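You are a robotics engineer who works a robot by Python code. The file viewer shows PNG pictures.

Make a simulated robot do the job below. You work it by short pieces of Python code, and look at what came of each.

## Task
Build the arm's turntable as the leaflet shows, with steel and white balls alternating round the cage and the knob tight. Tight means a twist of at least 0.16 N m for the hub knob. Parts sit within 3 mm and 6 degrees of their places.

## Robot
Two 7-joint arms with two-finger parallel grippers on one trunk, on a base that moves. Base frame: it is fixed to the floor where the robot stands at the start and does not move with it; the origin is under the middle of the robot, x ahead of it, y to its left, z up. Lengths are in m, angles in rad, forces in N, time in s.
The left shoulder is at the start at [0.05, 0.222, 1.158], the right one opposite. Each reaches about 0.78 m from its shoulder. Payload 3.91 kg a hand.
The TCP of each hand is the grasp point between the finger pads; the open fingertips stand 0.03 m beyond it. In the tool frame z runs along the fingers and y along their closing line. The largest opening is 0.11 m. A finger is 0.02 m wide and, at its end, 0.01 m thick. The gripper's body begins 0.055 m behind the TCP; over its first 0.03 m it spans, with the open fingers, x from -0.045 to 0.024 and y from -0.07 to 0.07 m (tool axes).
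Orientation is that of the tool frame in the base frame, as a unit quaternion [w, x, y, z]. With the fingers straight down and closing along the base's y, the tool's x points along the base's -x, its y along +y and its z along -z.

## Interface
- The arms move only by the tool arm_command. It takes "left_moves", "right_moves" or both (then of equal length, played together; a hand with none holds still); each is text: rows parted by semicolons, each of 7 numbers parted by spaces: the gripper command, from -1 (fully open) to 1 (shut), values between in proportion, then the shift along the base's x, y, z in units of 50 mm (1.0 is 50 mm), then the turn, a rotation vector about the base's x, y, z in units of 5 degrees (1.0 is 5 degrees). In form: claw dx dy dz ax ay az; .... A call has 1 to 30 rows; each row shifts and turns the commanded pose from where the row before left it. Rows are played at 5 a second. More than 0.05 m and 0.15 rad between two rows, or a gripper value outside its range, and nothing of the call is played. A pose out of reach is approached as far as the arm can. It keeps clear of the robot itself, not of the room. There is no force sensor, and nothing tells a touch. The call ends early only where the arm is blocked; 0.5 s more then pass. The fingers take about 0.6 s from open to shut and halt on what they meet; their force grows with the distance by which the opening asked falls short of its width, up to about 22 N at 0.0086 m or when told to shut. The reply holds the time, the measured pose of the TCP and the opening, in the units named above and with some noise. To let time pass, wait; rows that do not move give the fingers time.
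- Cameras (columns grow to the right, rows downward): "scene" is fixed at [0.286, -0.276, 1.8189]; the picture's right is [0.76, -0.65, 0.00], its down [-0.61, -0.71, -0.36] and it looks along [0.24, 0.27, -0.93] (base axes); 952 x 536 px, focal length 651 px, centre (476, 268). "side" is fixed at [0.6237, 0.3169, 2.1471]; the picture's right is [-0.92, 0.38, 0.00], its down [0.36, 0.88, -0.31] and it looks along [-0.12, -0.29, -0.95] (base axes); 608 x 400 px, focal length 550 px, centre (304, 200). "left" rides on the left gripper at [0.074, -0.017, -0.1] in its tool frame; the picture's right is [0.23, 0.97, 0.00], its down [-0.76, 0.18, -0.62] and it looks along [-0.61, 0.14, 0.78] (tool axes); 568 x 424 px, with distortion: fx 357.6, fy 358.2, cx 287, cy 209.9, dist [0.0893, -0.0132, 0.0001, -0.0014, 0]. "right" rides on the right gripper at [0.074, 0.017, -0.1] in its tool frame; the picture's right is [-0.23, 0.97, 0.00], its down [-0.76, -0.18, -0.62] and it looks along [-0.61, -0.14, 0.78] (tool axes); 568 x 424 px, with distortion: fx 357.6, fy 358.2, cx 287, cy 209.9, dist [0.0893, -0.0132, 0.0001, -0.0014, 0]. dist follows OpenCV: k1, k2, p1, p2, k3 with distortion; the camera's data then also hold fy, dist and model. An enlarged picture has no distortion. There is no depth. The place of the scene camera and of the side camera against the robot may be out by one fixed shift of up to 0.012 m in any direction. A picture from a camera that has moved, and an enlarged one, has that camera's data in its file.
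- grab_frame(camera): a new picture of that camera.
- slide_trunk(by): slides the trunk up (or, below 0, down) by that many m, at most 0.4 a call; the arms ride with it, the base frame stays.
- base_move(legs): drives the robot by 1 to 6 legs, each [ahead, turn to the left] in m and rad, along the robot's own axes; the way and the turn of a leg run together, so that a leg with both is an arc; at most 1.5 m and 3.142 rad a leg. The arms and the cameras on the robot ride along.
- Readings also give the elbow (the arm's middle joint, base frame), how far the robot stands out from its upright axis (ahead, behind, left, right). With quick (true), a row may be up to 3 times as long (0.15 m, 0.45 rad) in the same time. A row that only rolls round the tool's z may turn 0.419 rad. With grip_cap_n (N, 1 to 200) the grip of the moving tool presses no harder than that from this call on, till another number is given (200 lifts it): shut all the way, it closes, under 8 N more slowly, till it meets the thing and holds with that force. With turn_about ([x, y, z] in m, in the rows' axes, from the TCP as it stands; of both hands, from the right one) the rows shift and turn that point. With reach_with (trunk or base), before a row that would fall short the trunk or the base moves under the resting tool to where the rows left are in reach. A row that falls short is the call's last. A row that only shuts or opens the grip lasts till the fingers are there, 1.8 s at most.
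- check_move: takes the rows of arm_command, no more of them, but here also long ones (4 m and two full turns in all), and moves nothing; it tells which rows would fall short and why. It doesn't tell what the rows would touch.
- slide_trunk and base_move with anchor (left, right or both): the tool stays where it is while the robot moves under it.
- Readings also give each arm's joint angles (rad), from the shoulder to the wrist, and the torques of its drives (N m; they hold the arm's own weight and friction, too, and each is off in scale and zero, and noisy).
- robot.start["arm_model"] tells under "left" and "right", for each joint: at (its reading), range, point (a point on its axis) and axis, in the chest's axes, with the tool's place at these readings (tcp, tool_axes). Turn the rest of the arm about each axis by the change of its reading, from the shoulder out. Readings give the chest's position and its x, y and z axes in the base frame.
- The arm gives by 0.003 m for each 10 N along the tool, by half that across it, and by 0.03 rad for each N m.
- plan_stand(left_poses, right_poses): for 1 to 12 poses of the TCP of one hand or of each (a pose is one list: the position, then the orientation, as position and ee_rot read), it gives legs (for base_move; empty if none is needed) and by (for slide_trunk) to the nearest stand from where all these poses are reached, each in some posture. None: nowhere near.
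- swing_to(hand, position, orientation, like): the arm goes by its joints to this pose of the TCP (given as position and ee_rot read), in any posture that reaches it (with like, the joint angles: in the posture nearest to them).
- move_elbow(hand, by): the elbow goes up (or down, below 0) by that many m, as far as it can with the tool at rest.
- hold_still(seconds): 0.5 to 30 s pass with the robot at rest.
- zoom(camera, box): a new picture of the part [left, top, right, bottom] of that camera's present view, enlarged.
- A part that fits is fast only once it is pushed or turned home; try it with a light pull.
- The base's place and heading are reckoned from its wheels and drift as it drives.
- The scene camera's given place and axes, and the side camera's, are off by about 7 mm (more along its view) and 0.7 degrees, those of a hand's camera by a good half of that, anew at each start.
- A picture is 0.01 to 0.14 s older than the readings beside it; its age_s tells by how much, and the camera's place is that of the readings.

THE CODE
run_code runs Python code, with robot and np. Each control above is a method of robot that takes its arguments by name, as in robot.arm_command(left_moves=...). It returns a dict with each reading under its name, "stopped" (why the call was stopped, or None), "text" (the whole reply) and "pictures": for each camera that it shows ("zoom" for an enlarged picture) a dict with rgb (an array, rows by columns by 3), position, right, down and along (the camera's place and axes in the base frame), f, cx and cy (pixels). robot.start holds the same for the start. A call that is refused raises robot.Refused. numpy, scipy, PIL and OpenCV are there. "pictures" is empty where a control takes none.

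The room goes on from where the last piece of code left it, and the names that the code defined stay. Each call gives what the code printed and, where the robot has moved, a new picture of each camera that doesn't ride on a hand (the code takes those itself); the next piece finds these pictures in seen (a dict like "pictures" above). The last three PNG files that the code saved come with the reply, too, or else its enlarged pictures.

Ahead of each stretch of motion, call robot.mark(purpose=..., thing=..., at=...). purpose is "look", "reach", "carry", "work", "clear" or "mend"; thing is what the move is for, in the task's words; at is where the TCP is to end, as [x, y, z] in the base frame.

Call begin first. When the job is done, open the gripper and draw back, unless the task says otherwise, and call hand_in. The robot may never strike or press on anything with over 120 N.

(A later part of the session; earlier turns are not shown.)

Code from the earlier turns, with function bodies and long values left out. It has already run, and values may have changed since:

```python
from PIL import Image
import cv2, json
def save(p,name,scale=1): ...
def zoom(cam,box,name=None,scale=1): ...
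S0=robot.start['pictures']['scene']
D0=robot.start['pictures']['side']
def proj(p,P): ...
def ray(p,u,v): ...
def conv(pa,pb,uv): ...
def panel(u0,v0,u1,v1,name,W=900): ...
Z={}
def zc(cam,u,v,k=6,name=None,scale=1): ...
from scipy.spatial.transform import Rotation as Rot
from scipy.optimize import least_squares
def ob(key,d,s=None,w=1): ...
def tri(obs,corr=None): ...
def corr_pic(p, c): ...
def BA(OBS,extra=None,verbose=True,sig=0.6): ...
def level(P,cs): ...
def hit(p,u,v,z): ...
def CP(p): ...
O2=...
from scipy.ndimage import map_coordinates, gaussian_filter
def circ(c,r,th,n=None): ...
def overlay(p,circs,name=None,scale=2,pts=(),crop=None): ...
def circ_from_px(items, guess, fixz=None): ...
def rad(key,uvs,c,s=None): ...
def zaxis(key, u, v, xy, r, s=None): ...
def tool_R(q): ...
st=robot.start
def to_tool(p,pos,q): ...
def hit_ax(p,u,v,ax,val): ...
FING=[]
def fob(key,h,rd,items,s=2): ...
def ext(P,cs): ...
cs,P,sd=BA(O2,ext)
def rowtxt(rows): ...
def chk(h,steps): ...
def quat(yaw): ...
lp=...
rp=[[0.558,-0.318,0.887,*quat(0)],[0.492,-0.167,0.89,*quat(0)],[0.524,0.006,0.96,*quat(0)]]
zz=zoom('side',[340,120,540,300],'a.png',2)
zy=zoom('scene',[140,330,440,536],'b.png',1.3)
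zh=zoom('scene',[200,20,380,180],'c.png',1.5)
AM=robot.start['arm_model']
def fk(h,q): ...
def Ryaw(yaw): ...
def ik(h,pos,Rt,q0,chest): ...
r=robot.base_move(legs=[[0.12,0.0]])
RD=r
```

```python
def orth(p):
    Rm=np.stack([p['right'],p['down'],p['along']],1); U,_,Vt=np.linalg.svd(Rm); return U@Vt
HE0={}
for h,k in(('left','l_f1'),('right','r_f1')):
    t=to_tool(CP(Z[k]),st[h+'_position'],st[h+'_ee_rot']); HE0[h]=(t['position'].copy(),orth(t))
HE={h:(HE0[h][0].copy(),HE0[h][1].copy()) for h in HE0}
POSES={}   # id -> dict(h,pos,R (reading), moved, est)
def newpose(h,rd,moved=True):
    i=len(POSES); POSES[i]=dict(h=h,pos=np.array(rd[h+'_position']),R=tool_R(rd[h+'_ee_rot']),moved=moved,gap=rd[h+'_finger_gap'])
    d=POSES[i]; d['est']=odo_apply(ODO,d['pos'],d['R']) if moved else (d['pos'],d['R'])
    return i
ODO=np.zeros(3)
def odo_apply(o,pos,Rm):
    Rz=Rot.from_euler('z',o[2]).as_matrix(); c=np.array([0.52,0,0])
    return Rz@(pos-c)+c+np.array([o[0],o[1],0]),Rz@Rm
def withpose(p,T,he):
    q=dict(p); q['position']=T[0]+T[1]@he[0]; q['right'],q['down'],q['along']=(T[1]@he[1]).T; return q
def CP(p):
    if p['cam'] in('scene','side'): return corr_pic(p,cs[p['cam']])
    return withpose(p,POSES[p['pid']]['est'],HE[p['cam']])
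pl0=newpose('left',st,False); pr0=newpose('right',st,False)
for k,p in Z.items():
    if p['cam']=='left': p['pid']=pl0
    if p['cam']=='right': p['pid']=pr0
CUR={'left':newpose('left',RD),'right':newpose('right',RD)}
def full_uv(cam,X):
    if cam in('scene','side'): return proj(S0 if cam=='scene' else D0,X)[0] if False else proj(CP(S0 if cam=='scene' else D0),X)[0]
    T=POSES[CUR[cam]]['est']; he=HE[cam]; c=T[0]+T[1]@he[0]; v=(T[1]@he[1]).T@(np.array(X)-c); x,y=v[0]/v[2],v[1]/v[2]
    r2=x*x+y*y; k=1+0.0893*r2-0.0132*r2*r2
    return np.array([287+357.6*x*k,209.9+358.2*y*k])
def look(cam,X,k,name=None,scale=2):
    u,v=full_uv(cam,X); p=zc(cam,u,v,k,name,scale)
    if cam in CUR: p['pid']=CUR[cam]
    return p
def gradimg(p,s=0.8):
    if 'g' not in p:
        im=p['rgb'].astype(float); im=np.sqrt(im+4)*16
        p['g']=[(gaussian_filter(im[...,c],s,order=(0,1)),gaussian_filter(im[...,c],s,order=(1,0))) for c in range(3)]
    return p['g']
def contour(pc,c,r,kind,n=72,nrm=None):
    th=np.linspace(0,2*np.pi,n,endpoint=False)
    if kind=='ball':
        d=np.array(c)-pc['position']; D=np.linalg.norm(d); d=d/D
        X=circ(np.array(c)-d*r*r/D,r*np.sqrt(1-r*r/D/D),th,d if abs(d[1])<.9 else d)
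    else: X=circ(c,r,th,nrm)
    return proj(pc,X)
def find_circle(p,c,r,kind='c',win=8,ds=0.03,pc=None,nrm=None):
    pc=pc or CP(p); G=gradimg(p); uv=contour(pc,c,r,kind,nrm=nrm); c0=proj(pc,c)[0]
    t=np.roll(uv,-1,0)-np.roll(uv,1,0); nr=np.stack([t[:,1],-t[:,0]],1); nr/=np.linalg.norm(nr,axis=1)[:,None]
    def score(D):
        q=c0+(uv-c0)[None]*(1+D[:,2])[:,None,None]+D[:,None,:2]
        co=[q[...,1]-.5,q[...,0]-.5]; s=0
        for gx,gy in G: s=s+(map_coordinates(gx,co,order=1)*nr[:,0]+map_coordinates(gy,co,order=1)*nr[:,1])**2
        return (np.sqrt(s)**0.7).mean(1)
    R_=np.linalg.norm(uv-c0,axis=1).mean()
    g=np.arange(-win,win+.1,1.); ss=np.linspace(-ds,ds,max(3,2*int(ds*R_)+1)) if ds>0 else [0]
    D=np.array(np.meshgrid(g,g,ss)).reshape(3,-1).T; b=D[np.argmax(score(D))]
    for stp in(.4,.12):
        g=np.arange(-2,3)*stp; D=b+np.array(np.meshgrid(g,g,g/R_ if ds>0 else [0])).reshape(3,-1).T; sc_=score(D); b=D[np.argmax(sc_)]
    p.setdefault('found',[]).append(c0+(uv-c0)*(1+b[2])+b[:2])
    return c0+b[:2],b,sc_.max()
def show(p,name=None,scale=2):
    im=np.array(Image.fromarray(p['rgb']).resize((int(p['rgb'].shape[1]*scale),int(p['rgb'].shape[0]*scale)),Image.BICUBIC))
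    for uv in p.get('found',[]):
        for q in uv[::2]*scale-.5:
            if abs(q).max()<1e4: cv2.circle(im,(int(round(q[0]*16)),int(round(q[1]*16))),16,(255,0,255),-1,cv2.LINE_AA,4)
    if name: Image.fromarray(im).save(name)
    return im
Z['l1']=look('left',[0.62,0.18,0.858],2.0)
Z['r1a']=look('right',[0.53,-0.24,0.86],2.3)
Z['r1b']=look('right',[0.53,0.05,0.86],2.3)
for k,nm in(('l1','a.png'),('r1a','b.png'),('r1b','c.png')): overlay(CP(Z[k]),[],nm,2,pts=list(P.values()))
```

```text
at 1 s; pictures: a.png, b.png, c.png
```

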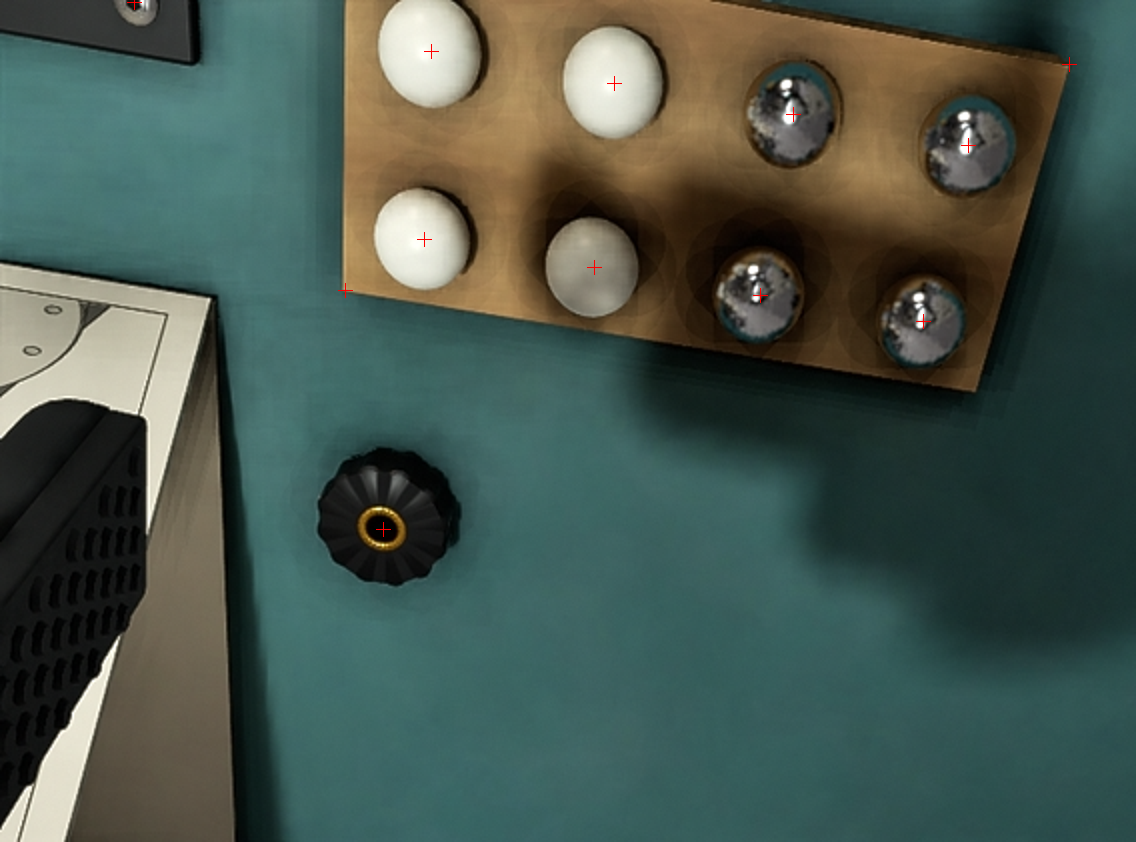

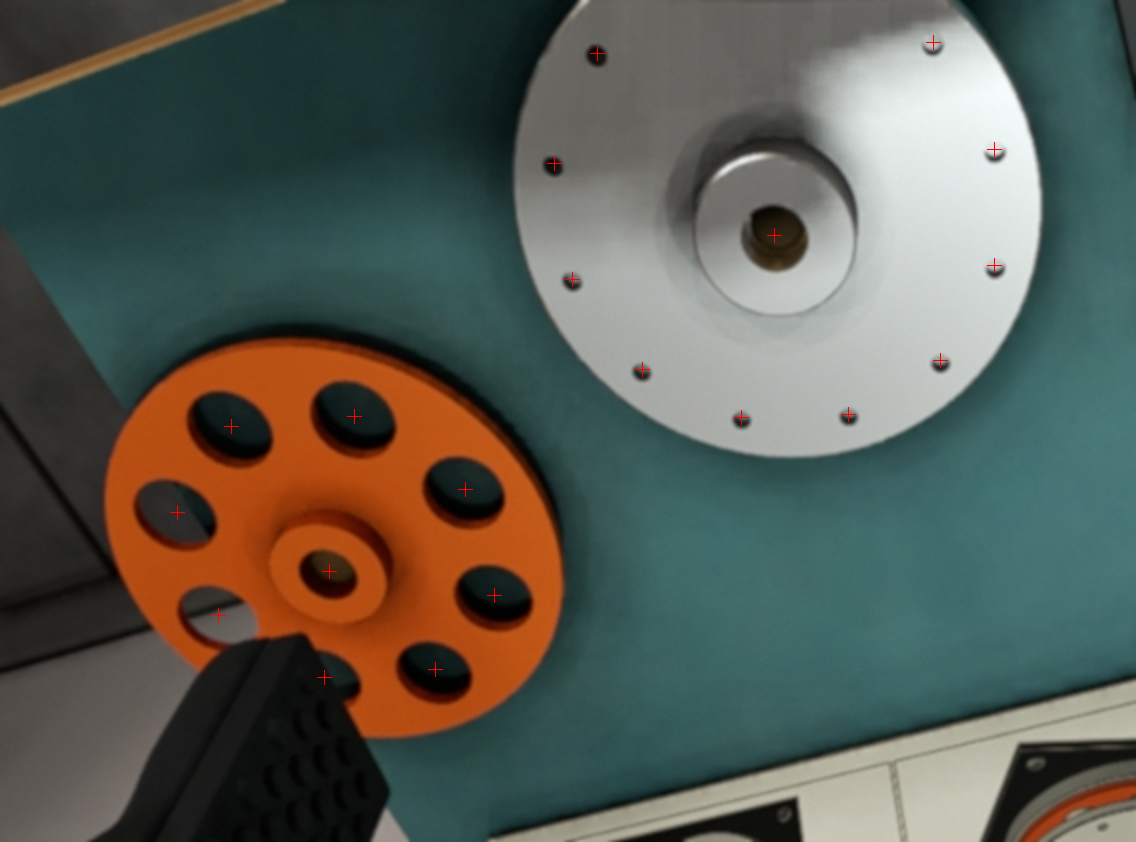

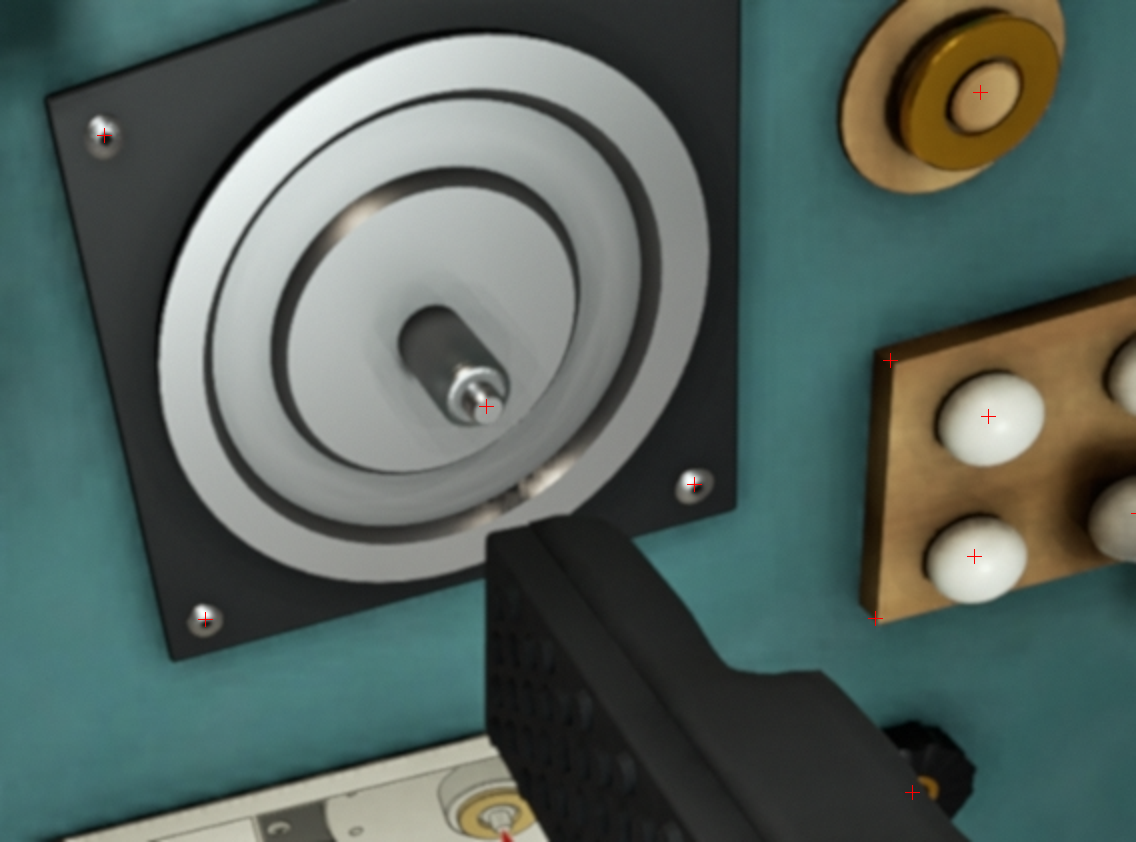

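```python
FEAT={'ph':(0.0081,'c'),'ch':(0.0082,'c'),'wash':(0.0083,'c'),'knob':(0.0064,'c'),'top':(0.003,'c')}
for i in range(12): FEAT[f'p{i}']=(0.0025,'c')
for i in range(8): FEAT[f'c{i}']=(0.0115,'c')
for n in ['w00','w01','w10','w11','s02','s03','s12','s13']: FEAT[n]=(0.011,'ball')
OB=list(O2)
def auto(p,names,win=5,w=1,add=True):
    out=[]
    for n in names:
        uv,b,s=find_circle(p,P[n],*FEAT[n],win=win)
        out.append(f'{n}:{b[0]:.1f},{b[1]:.1f},{b[2]:.3f}')
        if add: OB.append((p,n,uv[0],uv[1],w))
    print(' '.join(out))
def man(p,d,s=2,w=1):
    for n,(u,v) in d.items(): OB.append((p,n,u/s,v/s,w))
auto(Z['l1'],['w00','w01','w10','w11','s02','s12','knob'])
auto(Z['r1a'],['ph','ch','c0','c4','c5','c6','c7','c1','p0','p1','p2','p3','p4','p5','p6'])
auto(Z['r1b'],['w00','w10'])
man(Z['r1b'],dict(D=(105,137),C=(206,621),B=(697,487),top=(488,410)))
from scipy.sparse import lil_matrix
GROUPS=[['A','B','C','D'],['w00','w01','w10','w11','s02','s03','s12','s13'],[f'p{i}' for i in range(12)],[f'c{i}' for i in range(8)]]
FINGO=[(p,h,gap,sx,sy,u,v) for p,h,pos,Rm,gap,sx,sy,u,v in FING]
def BA2(verbose=True,sig=0.7):
    global cs,HE,ODO,P
    names=[n for n in sorted({o[1] for o in OB}) if n in P]; idx={n:i for i,n in enumerate(names)}
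    O=[o for o in OB if o[1] in idx]
    pics={}
    for o in O: pics.setdefault(id(o[0]),[o[0],[],[],[]]); e=pics[id(o[0])]; e[1].append(idx[o[1]]); e[2].append(o[2:4]); e[3].append(o[4])
    pids=sorted({e[0]['pid'] for e in pics.values() if 'pid' in e[0]}); pi={k:i for i,k in enumerate(pids)}
    n0=30; n1=n0+6*len(pids)
    def unpack(x):
        c={'scene':x[0:6],'side':x[6:12]}
        he={h:(HE0[h][0]+x[12+6*i:15+6*i],Rot.from_rotvec(x[15+6*i:18+6*i]).as_matrix()@HE0[h][1]) for i,h in enumerate(('left','right'))}
        o=x[27:30]; T={}
        for k,i in pi.items():
            d=POSES[k]; a,b=odo_apply(o,d['pos'],d['R']) if d['moved'] else (d['pos'],d['R'])
            e=x[n0+6*i:n0+6*i+6]; T[k]=(a+e[:3],Rot.from_rotvec(e[3:]).as_matrix()@b)
        return c,he,x[24:27],o,T,x[n1:].reshape(-1,3)
    def res(x):
        c,he,sh,o,T,Pp=unpack(x); r=[]
        for p,ii,uv,w in pics.values():
            pc=corr_pic(p,c[p['cam']]) if p['cam'] in c else withpose(p,T[p['pid']],he[p['cam']])
            r.append(((proj(pc,Pp[ii])-np.array(uv))*np.array(w)[:,None]/sig).ravel())
        for k,p in(('scene',S0),('side',D0)):
            r.append((c[k][:3]-orth(p).T@sh)/[0.004,0.004,0.008]); r.append(c[k][3:]/0.007)
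        r.append(sh/0.006); r.append(x[12:24]/0.005); r.append(o/[0.004,0.004,0.01])
        r.append(x[n0:n1]/np.tile([.0006]*3+[.002]*3,len(pids)))
        for p,h,gap,sx,sy,u,v in FINGO:
            pc=withpose(p,(np.zeros(3),np.eye(3)),he[h]); r.append((proj(pc,[sx*0.0097,sy*(gap/2+0.0004),0.03])[0]-[u,v])/2.5)
        for g in GROUPS:
            z=np.array([Pp[idx[n],2] for n in g if n in idx])
            if len(z): r.append((z-z.mean())/0.0002)
        r.append((Pp-P0).ravel()/0.02)
        return np.concatenate(r)
    P0=np.array([P[n] for n in names])
    x0=np.concatenate([cs['scene'],cs['side'],np.zeros(15),ODO,np.zeros(6*len(pids)),P0.ravel()])
    s=least_squares(res,x0,x_scale=1e-3,max_nfev=8,method='trf')
    c,he,sh,o,T,Pp=unpack(s.x); sdv=np.sqrt(np.diag(np.linalg.inv(s.jac.T@s.jac)))
    cs.update(c); HE=he; ODO=o
    for k in T: POSES[k]['est']=T[k]
    for n,i in idx.items(): P[n]=Pp[i]
    if verbose:
        print('cost',round(s.cost,1),'n',len(O),'odo',(o*1000).round(1),(sdv[27:30]*1000).round(1))
        print('he',(s.x[12:24]*1000).round(1),(sdv[12:24]*1000).round(1))
        for k,i in pi.items(): print(' pose',k,POSES[k]['h'],(s.x[n0+6*i:n0+6*i+6]*1000).round(1))
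        j=0
        for p,ii,uv,w in pics.values():
            for a,ww in zip(ii,w):
                e=s.fun[j:j+2]*sig; j+=2
                if np.linalg.norm(e)>1.6: print('  big',p['cam'],p.get('pid'),names[a],e.round(1))
        for n in ['top','ch','ph','wash','knob','w00','s13']: print(n,P[n].round(4),(sdv[n1+3*idx[n]:n1+3*idx[n]+3]*1000).round(1))
import time; t0=time.time(); BA2(); print(time.time()-t0)
show(Z['l1'],'a.png');show(Z['r1a'],'b.png')
```

```text
w00:-0.7,-0.3,-0.004 w01:-1.0,-0.2,-0.011 w10:-0.9,-0.1,-0.011 w11:-1.0,0.1,0.000 s02:0.2,-0.7,0.019 s12:0.4,1.0,-0.074 knob:-0.5,-0.5,-0.019
ph:0.0,2.0,-0.023 ch:-0.6,1.8,-0.039 c0:-0.6,1.9,-0.030 c4:-0.9,1.9,-0.030 c5:-0.9,1.9,-0.030 c6:-0.6,2.0,-0.030 c7:-0.7,2.0,-0.030 c1:-0.6,1.9,-0.037 p0:0.5,2.0,-0.088 p1:0.4,1.8,-0.143 p2:0.1,1.7,-0.120 p3:0.0,1.7,-0.156 p4:-0.3,1.6,-0.143 p5:-0.4,1.4,-0.088 p6:-0.4,1.6,-0.185
w00:1.1,2.2,0.005 w10:1.0,2.4,0.005
cost 20.3 n 154 odo [-0.1  0.2  0.1] [0.8 0.8 2.1]
he [ 0.2  0.  -0.1  1.1 -1.3 -1.3  0.   0.   0.2  0.9 -0.7 -1.2] [0.4 0.5 0.4 2.6 3.  2.  0.4 0.4 0.4 2.  2.5 1.8]
 pose 0 left [-0.  -0.1  0.1  0.3  0.  -0.5]
 pose 1 right [-0.   0.1  0.6  0.1 -0.7 -0.3]
 pose 2 left [ 0.   0.1 -0.2 -0.  -0.2  0.1]
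 pose 3 right [-0.  -0.1 -0.5  0.2  0.5 -0.2]
top [0.5244 0.0058 0.9062] [0.9 0.7 1.1]
ch [ 0.5581 -0.3183  0.8667] [1.2 1.2 1.4]
ph [ 0.4919 -0.167   0.8746] [1.  0.8 1.4]
wash [0.4979 0.1295 0.8567] [0.9 0.7 1.3]
knob [0.6958 0.1441 0.8551] [1.3 0.9 1.4]
w00 [0.5769 0.1431 0.8594] [1.  0.8 1.3]
s13 [0.6075 0.266  0.8594] [1.2 1.  1.4]
1.3738534450531006
at 1 s; pictures: a.png, b.png
```

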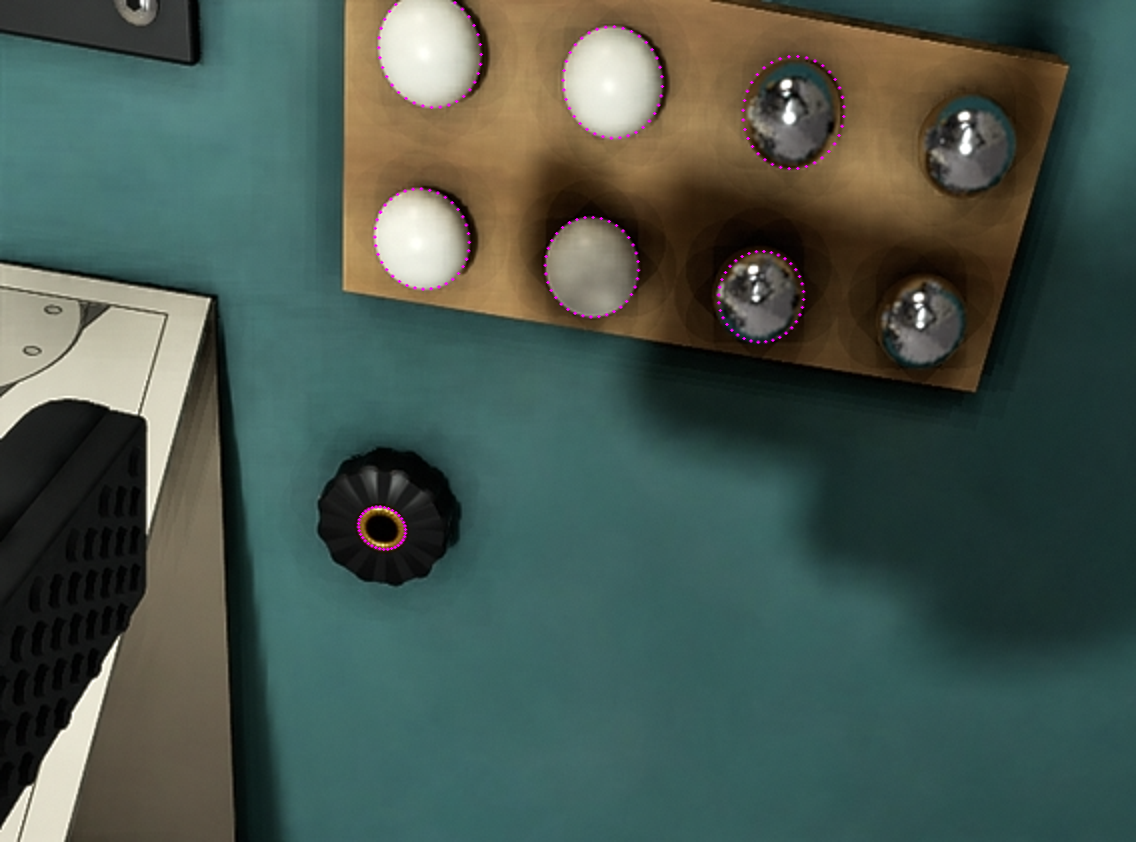

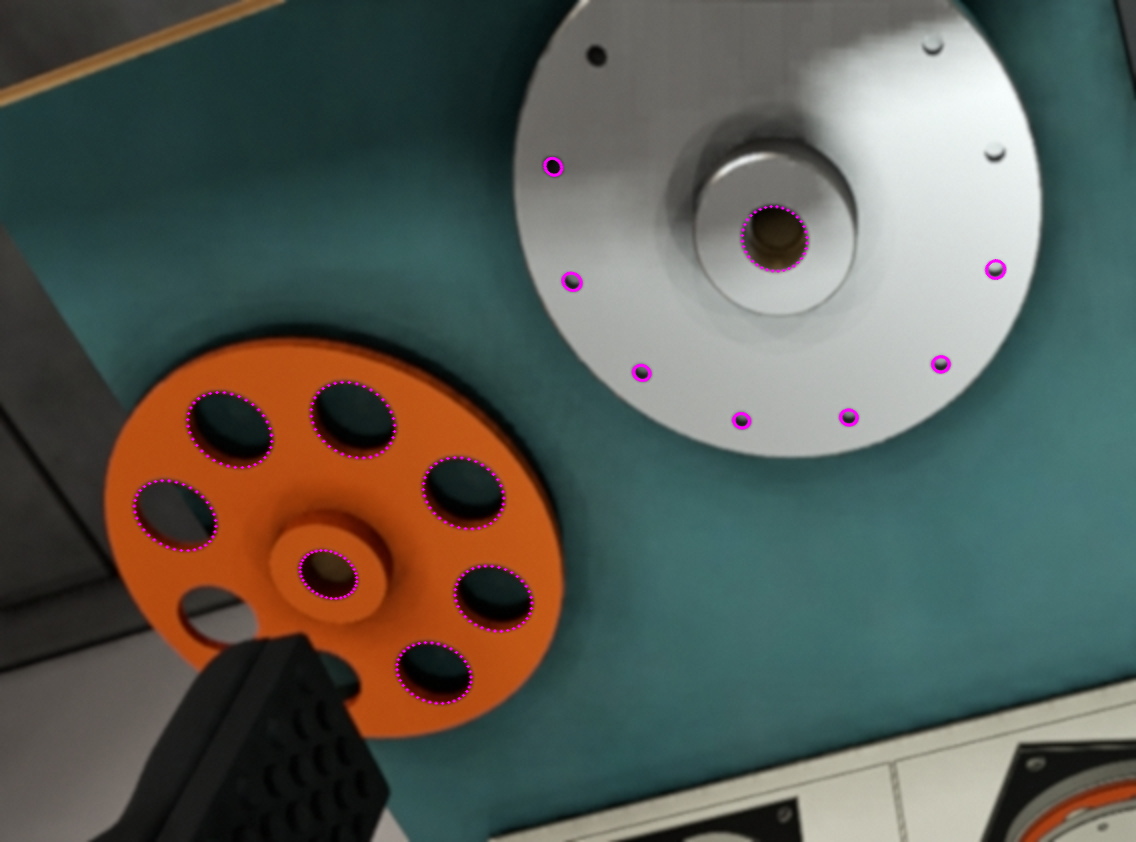

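```python
def RR(s): return Rot.from_rotvec(np.radians([s[4],s[5],0])).as_matrix()@Ryaw(s[3])
# state: x,y,z,yaw,tiltx,tilty,gap
CMD={'left':np.array([0.5763,0.2032,1.110,0,0,0,0.11]),'right':np.array([0.4367,-0.119,1.1772,0,0,0,0.11])}
def W(base,p=None,d=None,z=None,yaw=None,gap=None,tilt=None):
    s=np.array(base,float).copy()
    if p is not None: s[:len(p)]=p
    if z is not None: s[2]=z
    if d is not None: s[:3]+=d
    if yaw is not None: s[3]=yaw
    if gap is not None: s[6]=gap
    if tilt is not None: s[4:6]=tilt
    return s
def plan(s0,wps,v=0.04,acc=0.014,blend=0.03,vend=None,wyaw=8.0):
    # smooth path through waypoints (corners rounded); v: m per row (one, or one per leg)
    pts=[np.array(s0,float)]+[np.array(w,float) for w in wps]
    vs=list(v) if hasattr(v,'__len__') else [v]*len(wps)
    def L(a,b): return max(np.linalg.norm(b[:3]-a[:3]),np.linalg.norm(b[3:6]-a[3:6])/wyaw*0.04,1e-6)
    dense=[pts[0]];vl=[vs[0]]
    for i in range(1,len(pts)):
        a,b=pts[i-1],pts[i]
        if i<len(pts)-1:
            c=pts[i+1]; bl=blend[i-1] if hasattr(blend,'__len__') else blend
            f1=min(bl/L(a,b),0.5); f2=min(bl/L(b,c),0.5); e=b+(a-b)*f1; g=b+(c-b)*f2
        else: e=b
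        s=dense[-1]
        for t in np.linspace(0,1,60)[1:]: dense.append(s+(e-s)*t); vl.append(vs[i-1])
        if i<len(pts)-1:
            for t in np.linspace(0,1,30)[1:]: dense.append((1-t)**2*e+2*t*(1-t)*b+t*t*g); vl.append(min(vs[i-1]+(vs[i]-vs[i-1])*t,0.03))
    dense=np.array(dense); vl=np.array(vl); ds=np.array([L(a,b) for a,b in zip(dense[:-1],dense[1:])])
    vv=vl.copy(); vv[0]=min(vv[0],0.004); vv[-1]=min(vv[-1],vend or 0.002)
    for i in range(1,len(vv)): vv[i]=min(vv[i],np.sqrt(vv[i-1]**2+2*acc*ds[i-1]))
    for i in range(len(vv)-2,-1,-1): vv[i]=min(vv[i],np.sqrt(vv[i+1]**2+2*acc*0.7*ds[i]))
    T=np.r_[0,np.cumsum(ds/((vv[1:]+vv[:-1])/2))]; n=int(np.ceil(T[-1]))
    tt=np.linspace(0,T[-1],n+1)[1:]
    return [np.array([np.interp(t,T,dense[:,j]) for j in range(7)]) for t in tt]
def mkrows(s0,ss):
    rows=[];a=s0
    for b in ss:
        rv=Rot.from_matrix(RR(b)@RR(a).T).as_rotvec()
        rows.append([np.clip(1-b[6]/0.055,-1,1),*((b[:3]-a[:3])/0.05),*(np.degrees(rv)/5)]); a=b
    return rows
LOG=[]
def play(verbose=True,check=False,**kw):
    global RD
    hs=[h for h in('left','right') if h in kw]; seq={h:list(kw.pop(h)) for h in hs}
    n=max(len(s) for s in seq.values())
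    for h in hs: seq[h]+= [seq[h][-1]]*(n-len(seq[h]))
    if check: return robot.check_move(**{h+'_moves':rowtxt(mkrows(CMD[h],seq[h])) for h in hs})['text']
    for i in range(0,n,30):
        r=robot.arm_command(**{h+'_moves':rowtxt(mkrows(CMD[h],seq[h][i:i+30])) for h in hs},**kw)
        for h in hs: CMD[h]=seq[h][i:i+30][-1].copy()
        RD=r; LOG.append(({h:CMD[h].copy() for h in CMD},{k:v for k,v in r.items() if k!='pictures'}))
        if r['stopped']: print('STOPPED',r['stopped']); print(r['text']); break
    for h in('left','right'): CUR[h]=newpose(h,RD)
    if verbose:
        for h in hs: rep(h)
    if RD['stopped']: raise RuntimeError('stopped')
    return RD
def rep(h):
    e=np.array(RD[h+'_position'])-CMD[h][:3]; er=Rot.from_matrix(tool_R(RD[h+'_ee_rot'])@RR(CMD[h]).T).as_rotvec()
    print(f"t={RD['t']} {h} cmd",CMD[h].round(4),'err mm',(e*1000).round(1),'mrad',(er*1000).round(0),'gap',RD[h+'_finger_gap'],'\n   q',RD[h+'_joint angles'],'tq',RD[h+'_joint torques'],'chest',RD['chest position'])
np.set_printoptions(suppress=True,linewidth=170)
h='right'
hov=W(CMD[h],p=P['ch'][:2],z=0.93,gap=0.052)
ss=plan(CMD[h],[W(hov,z=0.99),hov],blend=0.05)
print(len(ss),play(right=ss,check=True))
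robot.mark(purpose='reach',thing='cage',at=[float(P['ch'][0]),float(P['ch'][1]),0.889])
r=play(right=ss); print(r['text'])
Z['r2']=look('right',P['ch']-[0.012,0,0.005],1.5)
overlay(CP(Z['r2']),[(P['ch'],0.0082),(P['ch'],0.0163)]+[(P[f'c{i}'],0.0113) for i in range(8)],'a.png')
```

```text
13 every row is in reach
t=4.6 right cmd [ 0.5581 -0.3183  0.93    0.      0.      0.      0.052 ] err mm [ 0.7 -1.   0.9] mrad [ 0.  0. -4.] gap 0.0521 
   q [1.531, 1.1, -1.644, 1.756, -1.611, 1.468, -2.478] tq [12.42, -0.11, 6.32, 0.07, 0.0, 0.24, 0.04] chest [0.1168, 0.0001, 1.1586]
t: 4.6
left_position: [0.5765, 0.2029, 1.1098]
left_ee_rot: [0.0, 0.001, 1.0, 0.0]
left_finger_gap: 0.1102
left_joint angles: [1.759, 0.74, -1.367, 1.616, -1.408, 1.892, -2.224]
left_joint torques: [14.14, -1.06, 9.2, 0.7, -0.07, -0.04, -0.13]
left_elbow: [0.3978, 0.4082, 1.2062]
right_position: [0.5588, -0.3193, 0.9309]
right_ee_rot: [0.0, 0.002, 1.0, 0.0]
right_finger_gap: 0.0521
right_joint angles: [1.531, 1.1, -1.644, 1.756, -1.611, 1.468, -2.478]
right_joint torques: [12.42, -0.11, 6.32, 0.07, 0.0, 0.24, 0.04]
right_elbow: [0.3158, -0.4792, 1.1531]
right joints allow a turn about the tool's z of: [5.411, -0.524]
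trunk travel left (down, up): [-0.4, 0.082]
robot x, y, heading: [0.1189, 0.0026, -0.002]
stands out: [0.507, 0.293, 0.476, 0.542]
chest position: [0.1168, 0.0001, 1.1586]
chest axes: [[1.0, -0.0018, 0.0], [0.0018, 1.0, 0.0], [0.0, 0.0, 1.0]]
at 5 s; pictures: scene, side, a.png
```

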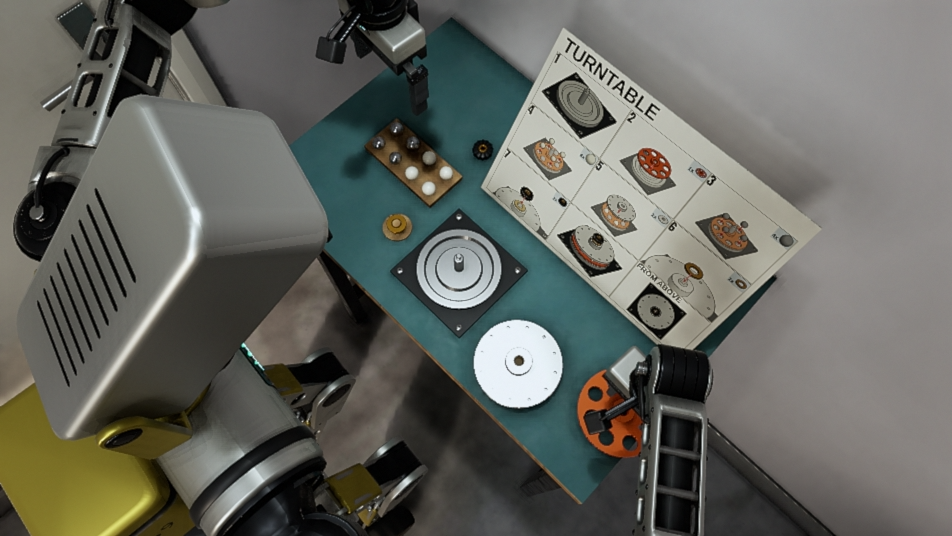

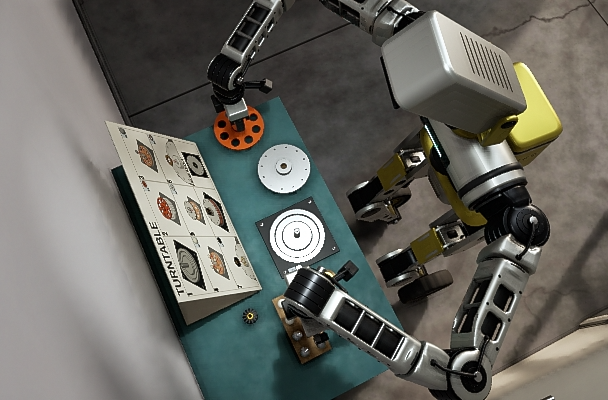

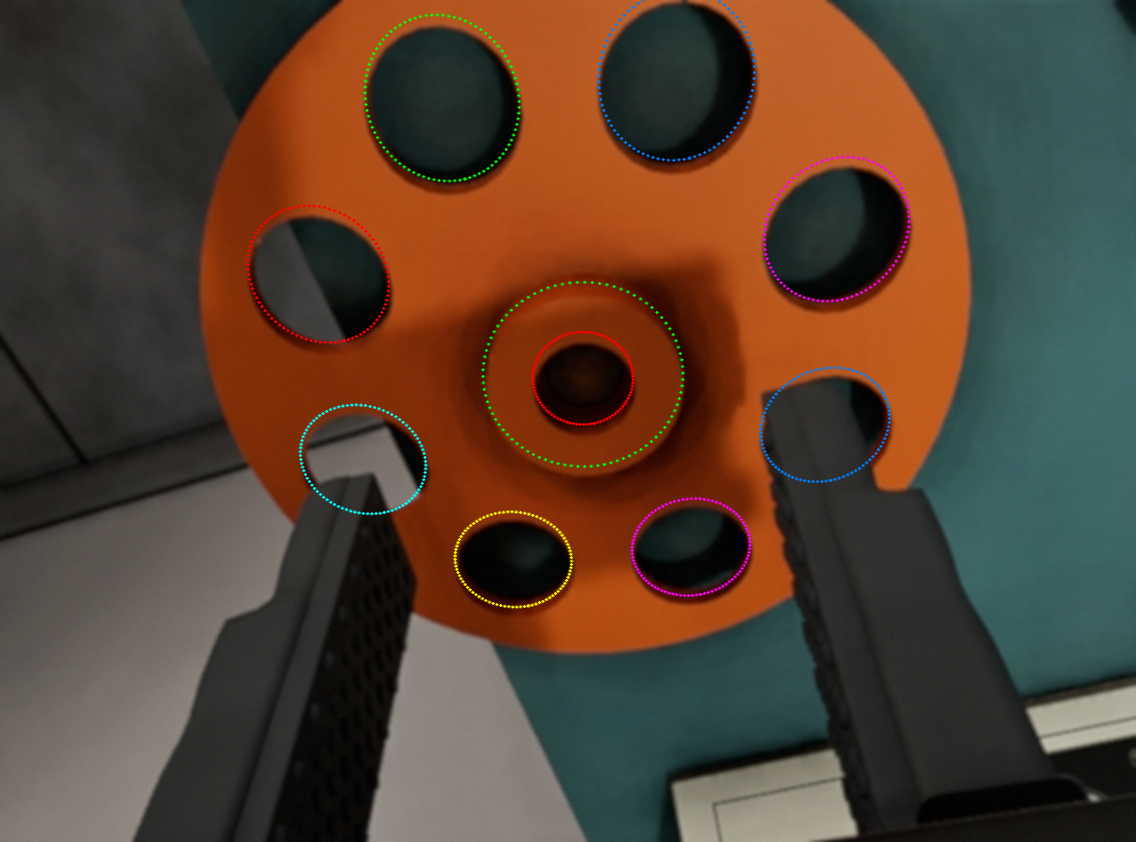

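```python
FEAT['ch']=(0.008,'c')
for i in range(8): FEAT[f'c{i}']=(0.0112,'c')
auto(Z['r2'],['ch','c0','c1','c2','c3','c4','c5','c6','c7'][:1]+['c0','c1','c3','c4','c5','c6'],win=9)
for (sx,sy),(u,v) in [((1,-1),(374,472)),((-1,-1),(417,586)),((1,1),(761,393))]:
    t=withpose(Z['r2'],(np.zeros(3),np.eye(3)),HE['right']); print((hit_ax(t,u/2,v/2,2,0.03)*1000).round(1))
BA2()
show(Z['r2'],'a.png')
def est(h):
    T=POSES[CUR[h]]['est']; return T
T=est('right'); print(T[0].round(4),(Rot.from_matrix(T[1]@RR(CMD['right']).T).as_rotvec()*1000).round(1),'hub in tool',(T[1].T@(P['ch']-T[0])*1000).round(1), 'disc z',P['c0'][2])
```

```text
ch:0.9,5.6,0.012 c0:0.4,4.6,0.017 c1:0.7,4.4,0.005 c3:1.6,2.3,-0.053 c4:2.2,3.1,-0.053 c5:0.5,6.4,0.013 c6:0.5,6.6,0.013
[  9.8 -26.5  30. ]
[-10.1 -26.9  30. ]
[ 9.7 26.7 30. ]
cost 26.5 n 161 odo [-0.5  0.3 -0.5] [0.7 0.7 1.9]
he [ 0.4 -0.   0.   0.9 -2.5 -1.9  0.2  0.   0.3  1.6 -1.8 -2.1] [0.4 0.5 0.4 2.4 2.8 1.9 0.3 0.4 0.3 1.8 2.2 1.6]
 pose 0 left [-0.1 -0.   0.1  0.1  0.2 -0.5]
 pose 1 right [ 0.   0.   0.6  0.4 -0.6 -0.6]
 pose 2 left [ 0.2  0.1 -0.1  0.  -0.6  0.4]
 pose 3 right [ 0.3 -0.1 -0.5  0.4 -0.3  0.1]
 pose 5 right [-0.5  0.  -0.  -1.   0.5  0.9]
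top [0.5248 0.0058 0.9062] [0.8 0.6 0.8]
ch [ 0.5588 -0.3184  0.867 ] [1.  0.9 1. ]
ph [ 0.4924 -0.1671  0.8746] [0.8 0.7 1. ]
wash [0.4982 0.1296 0.8566] [0.8 0.6 0.9]
knob [0.6962 0.1442 0.8552] [1.1 0.8 1.1]
w00 [0.5772 0.1432 0.8594] [0.9 0.7 1. ]
s13 [0.6078 0.2662 0.8594] [1.  0.9 1. ]
[ 0.5577 -0.319   0.9309] [-1.   0.5 -3.6] hub in tool [-1.1  0.6 63.9] disc z 0.8576957581487714
at 5 s; pictures: a.png
```

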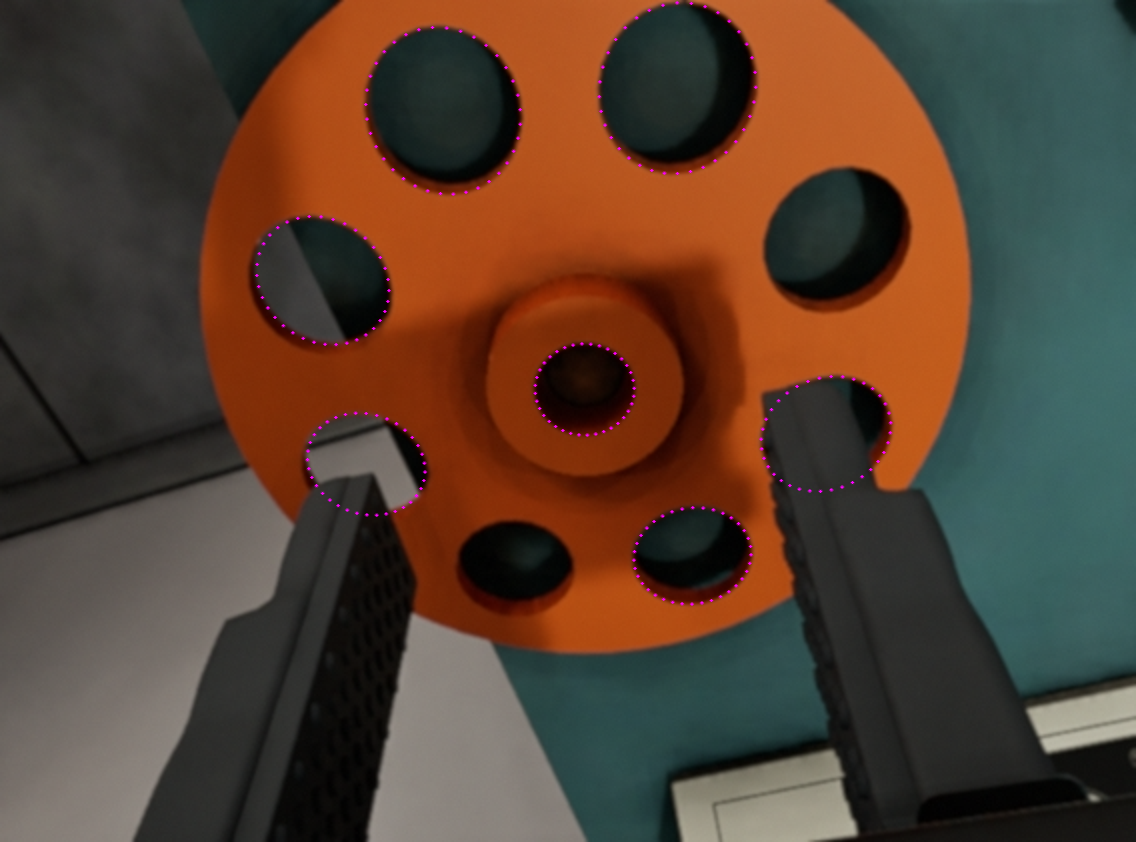

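```python
OB=[o for o in OB if not (o[0] is Z['r2'] and o[1] in('c3','c4'))]
BA2(False)
h='right'; T=est(h); off={'right':T[0]-CMD[h][:3]}; print(off,P['ch'],P['c0'][2])
tgt=np.r_[P['ch'][:2],np.mean([P[f'c{i}'][2] for i in range(8)])+0.0313]-off[h]
g=W(CMD[h],p=tgt,gap=0.044)
ss=plan(CMD[h],[g],v=0.02)
ss+=[W(g,gap=0.0)]
play(right=ss)
Z['r3']=look('right',P['ch']-[0.012,0,0.005],1.3)
overlay(CP(Z['r3']),[(P['ch'],0.0082),(P['ch'],0.0163)]+[(P[f'c{i}'],0.0113) for i in range(8)],'a.png')
```

```text
{'right': array([-0.00053442, -0.00057218,  0.00071283])} [ 0.55862811 -0.31822349  0.86731699] 0.8581952957933034
t=6.4 right cmd [ 0.5592 -0.3177  0.8888  0.      0.      0.      0.    ] err mm [0.1 0.1 1.4] mrad [ 2. -2. -4.] gap 0.0308 
   q [1.449, 1.07, -1.67, 1.717, -1.662, 1.375, -2.478] tq [10.75, 1.06, 5.73, 0.41, -0.04, 0.05, 0.02] chest [0.1166, 0.0002, 1.1586]
at 6 s; pictures: scene, side, a.png
```

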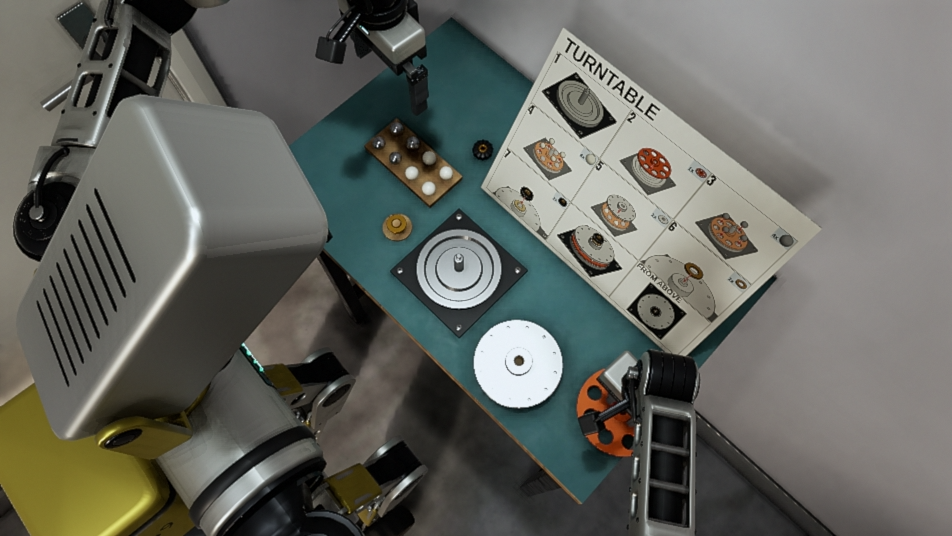

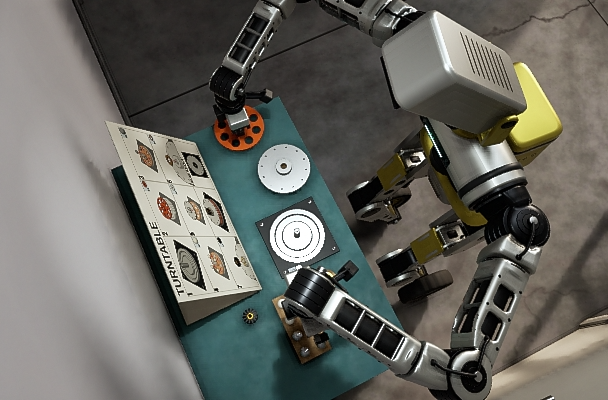

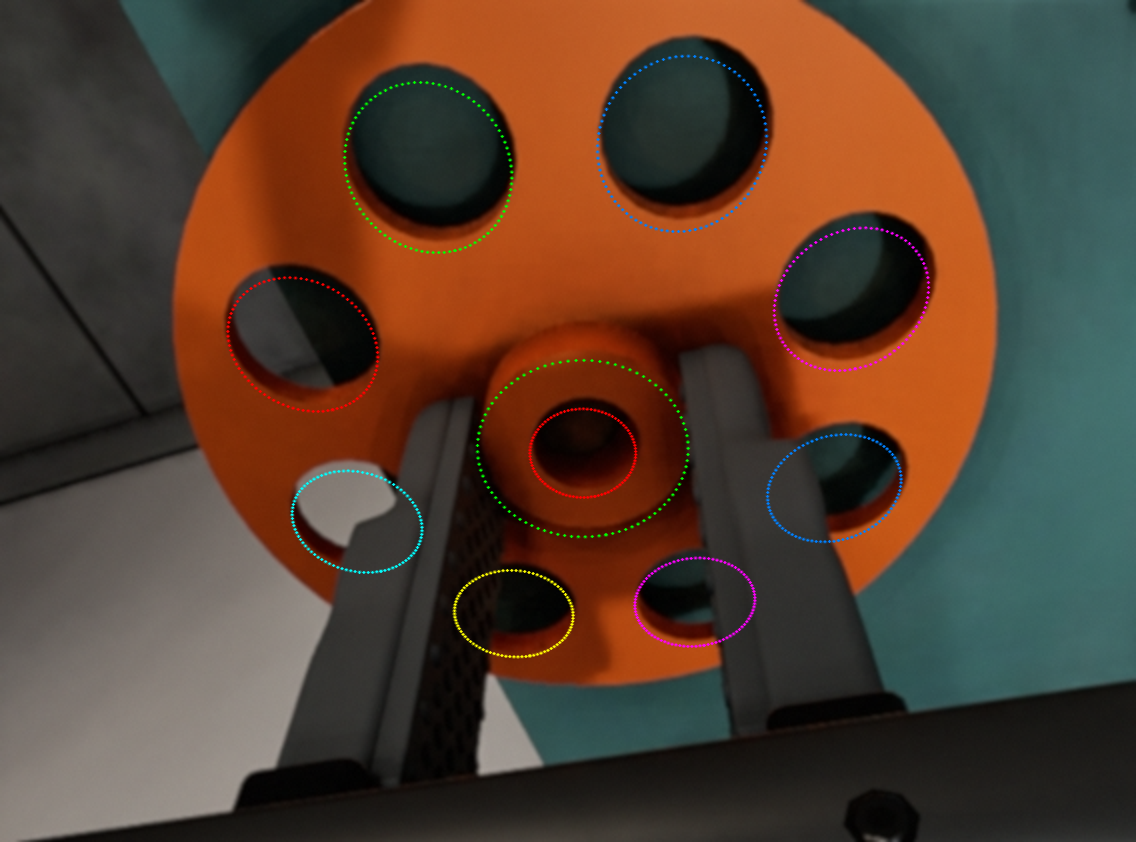

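```python
def model_pts(model,n=48):
    X=[];Tn=[];ids=[]
    for j,(c,r) in enumerate(model):
        m=int(n*max(1,r/0.02)); th=np.linspace(0,2*np.pi,m,endpoint=False)
        X.append(circ(c,r,th)); Tn.append(np.stack([-np.sin(th),np.cos(th),0*th],1)); ids+=[j]*m
    return np.vstack(X),np.vstack(Tn),np.array(ids)
def fit_model(pcs,model,T0,free=(0,1,2,3,4,5),wins=(10,6,4,3,2.5),mask=None,prior=None,thr=2.0,fr=False):
    X,Tn,ids=model_pts(model); x=np.zeros(6); free=list(free)
    cen=np.array([model[j][0] for j in ids],float); U=(X-cen)/np.linalg.norm(X-cen,axis=1)[:,None]
    nr_=len(model) if fr else 0; dr=np.zeros(len(model))
    def pose(x): return T0[0]+x[:3],Rot.from_rotvec(x[3:]).as_matrix()@T0[1]
    for w in wins:
        t,Rm=pose(x); M=[]; Xc=X+U*dr[ids][:,None]
        for k,pc in enumerate(pcs):
            G=gradimg(pc); uv=proj(pc,Xc@Rm.T+t); tg=proj(pc,(Xc+Tn*1e-4)@Rm.T+t)-uv
            nr=np.stack([tg[:,1],-tg[:,0]],1); nr/=np.linalg.norm(nr,axis=1)[:,None]
            s=np.arange(-w,w+.01,.25); q=uv[:,None]+nr[:,None]*s[None,:,None]; co=[q[...,1]-.5,q[...,0]-.5]
            g=0;gt=0
            for gx,gy in G:
                a=map_coordinates(gx,co,order=1);b=map_coordinates(gy,co,order=1)
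                g=g+(a*nr[:,:1]+b*nr[:,1:])**2; gt=gt+(a*nr[:,1:]-b*nr[:,:1])**2
            g=np.sqrt(g);gt=np.sqrt(gt)
            pk=np.zeros_like(g,bool); pk[:,1:-1]=(g[:,1:-1]>g[:,:-2])&(g[:,1:-1]>=g[:,2:])&(g[:,1:-1]>thr)&(gt[:,1:-1]<0.35*g[:,1:-1])
            sc_=pk*g**0.5*np.exp(-(s/w)**2*1.0); i=sc_.argmax(1); ok=sc_.max(1)>0
            Hh,Wd=pc['rgb'].shape[:2]; ok&=(uv[:,0]>w+2)&(uv[:,0]<Wd-w-2)&(uv[:,1]>w+2)&(uv[:,1]<Hh-w-2)
            if mask: ok&=mask(k,Xc,ids,uv,pc,Xc@Rm.T+t)
            M.append((pc,ok,(uv+nr*s[i][:,None])[ok],nr[ok]))
        def res(y):
            xx=x.copy(); xx[free]=y[:len(free)]; t,Rm=pose(xx); d=y[len(free):] if fr else dr
            Xc=X+U*d[ids][:,None]
            r=[((proj(pc,Xc[ok]@Rm.T+t)-m)*nr).sum(1) for pc,ok,m,nr in M if ok.any()]
            r.append(xx/(prior if prior is not None else np.array([.01]*3+[.1]*3))*0.3); r.append(d/0.001*0.3)
            return np.concatenate(r)
        s_=least_squares(res,np.r_[x[free],dr[:nr_]],x_scale=1e-3,loss='soft_l1' if w>5 else 'cauchy',f_scale=w/5); x[free]=s_.x[:len(free)]
        if fr: dr=s_.x[len(free):]
    t,Rm=pose(x); Xc=X+U*dr[ids][:,None]
    for pc,ok,m,nr in M: pc['found']=[np.repeat(proj(pc,Xc[ok]@Rm.T+t),2,0)] if ok.any() else []
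    n=sum(m[1].sum() for m in M)
    return (t,Rm),dict(n=int(n),med=round(float(np.median(np.abs(s_.fun[:n]))),2),x=(x*1000).round(2),dr=(dr*1000).round(2))
def TP(p): return withpose(p,(np.zeros(3),np.eye(3)),HE[p['cam']])
def Tinv(T): return (-T[1].T@T[0],T[1].T)
def Tmul(A,B): return (A[0]+A[1]@B[0],A[1]@B[1])
def Rz(d): return Rot.from_euler('z',d,degrees=True).as_matrix()
def desc(T):
    n=T[1][:,2]; return f"pos {(T[0]*1000).round(2)} tilt(deg) {np.degrees(n[:2]).round(2)} yaw {np.degrees(np.arctan2(T[1][1,0],T[1][0,0])):.2f}"
CAGE=[((0,0,0.009),0.008),((0,0,0.009),0.016),((0,0,0),0.064)]+[((0.045*np.cos(a),0.045*np.sin(a),0),0.0113) for a in np.arange(8)*np.pi/4]
cz=np.mean([P[f'c{i}'] for i in range(8)],0); Tc=(cz,Rz(14.07))
for key in('r2','r3'):
    p=Z[key]; T=POSES[p['pid']]['est']; T0=Tmul(Tinv(T),Tc)
    if key=='r3': T0=(T0[0]+[0.0015,0,0],T0[1])
    t=TP(p); Tf,info=fit_model([t],CAGE,T0,fr=True,wins=(5,4,3,2,2)); print(key,info); print('  tool:',desc(Tf)); print('  map:',desc(Tmul(T,Tf)))
    show(t,key+'.png')
    tt=to_tool(p,POSES[p['pid']]['pos'],[0,0,1,0]); print(tt['position'].round(4))
print(desc(Tc))
```

```text
r2 {'n': 526, 'med': 0.25, 'x': array([-0.03,  0.  , -0.12, -3.48,  1.12, -5.61]), 'dr': array([ 0.1 ,  0.15,  0.09, -0.01,  0.01,  0.08,  0.1 ,  0.14,  0.12,  0.09,  0.03])}
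  tool: pos [-0.96  0.68 72.4 ] tilt(deg) [-0.05 -0.19] yaw 165.31
  map: pos [ 558.54 -318.19  858.31] tilt(deg) [ 0.06 -0.2 ] yaw 14.39
[ 0.0757  0.0164 -0.0998]
r3 {'n': 476, 'med': 0.26, 'x': array([ 0.35,  0.92, -0.28,  3.89,  1.43, -5.86]), 'dr': array([ 0.15,  0.24,  0.07,  0.05,  0.03,  0.07,  0.14,  0.16,  0.15,  0.55, -0.02])}
  tool: pos [ 1.87 -0.1  31.72] tilt(deg) [-0.19  0.34] yaw 165.31
  map: pos [ 556.65 -317.27  858.48] tilt(deg) [0.08 0.22] yaw 14.41
[ 0.0736  0.0177 -0.0984]
pos [ 558.5  -318.19  858.19] tilt(deg) [0. 0.] yaw 14.07
at 6 s; pictures: r2.png, r3.png
```

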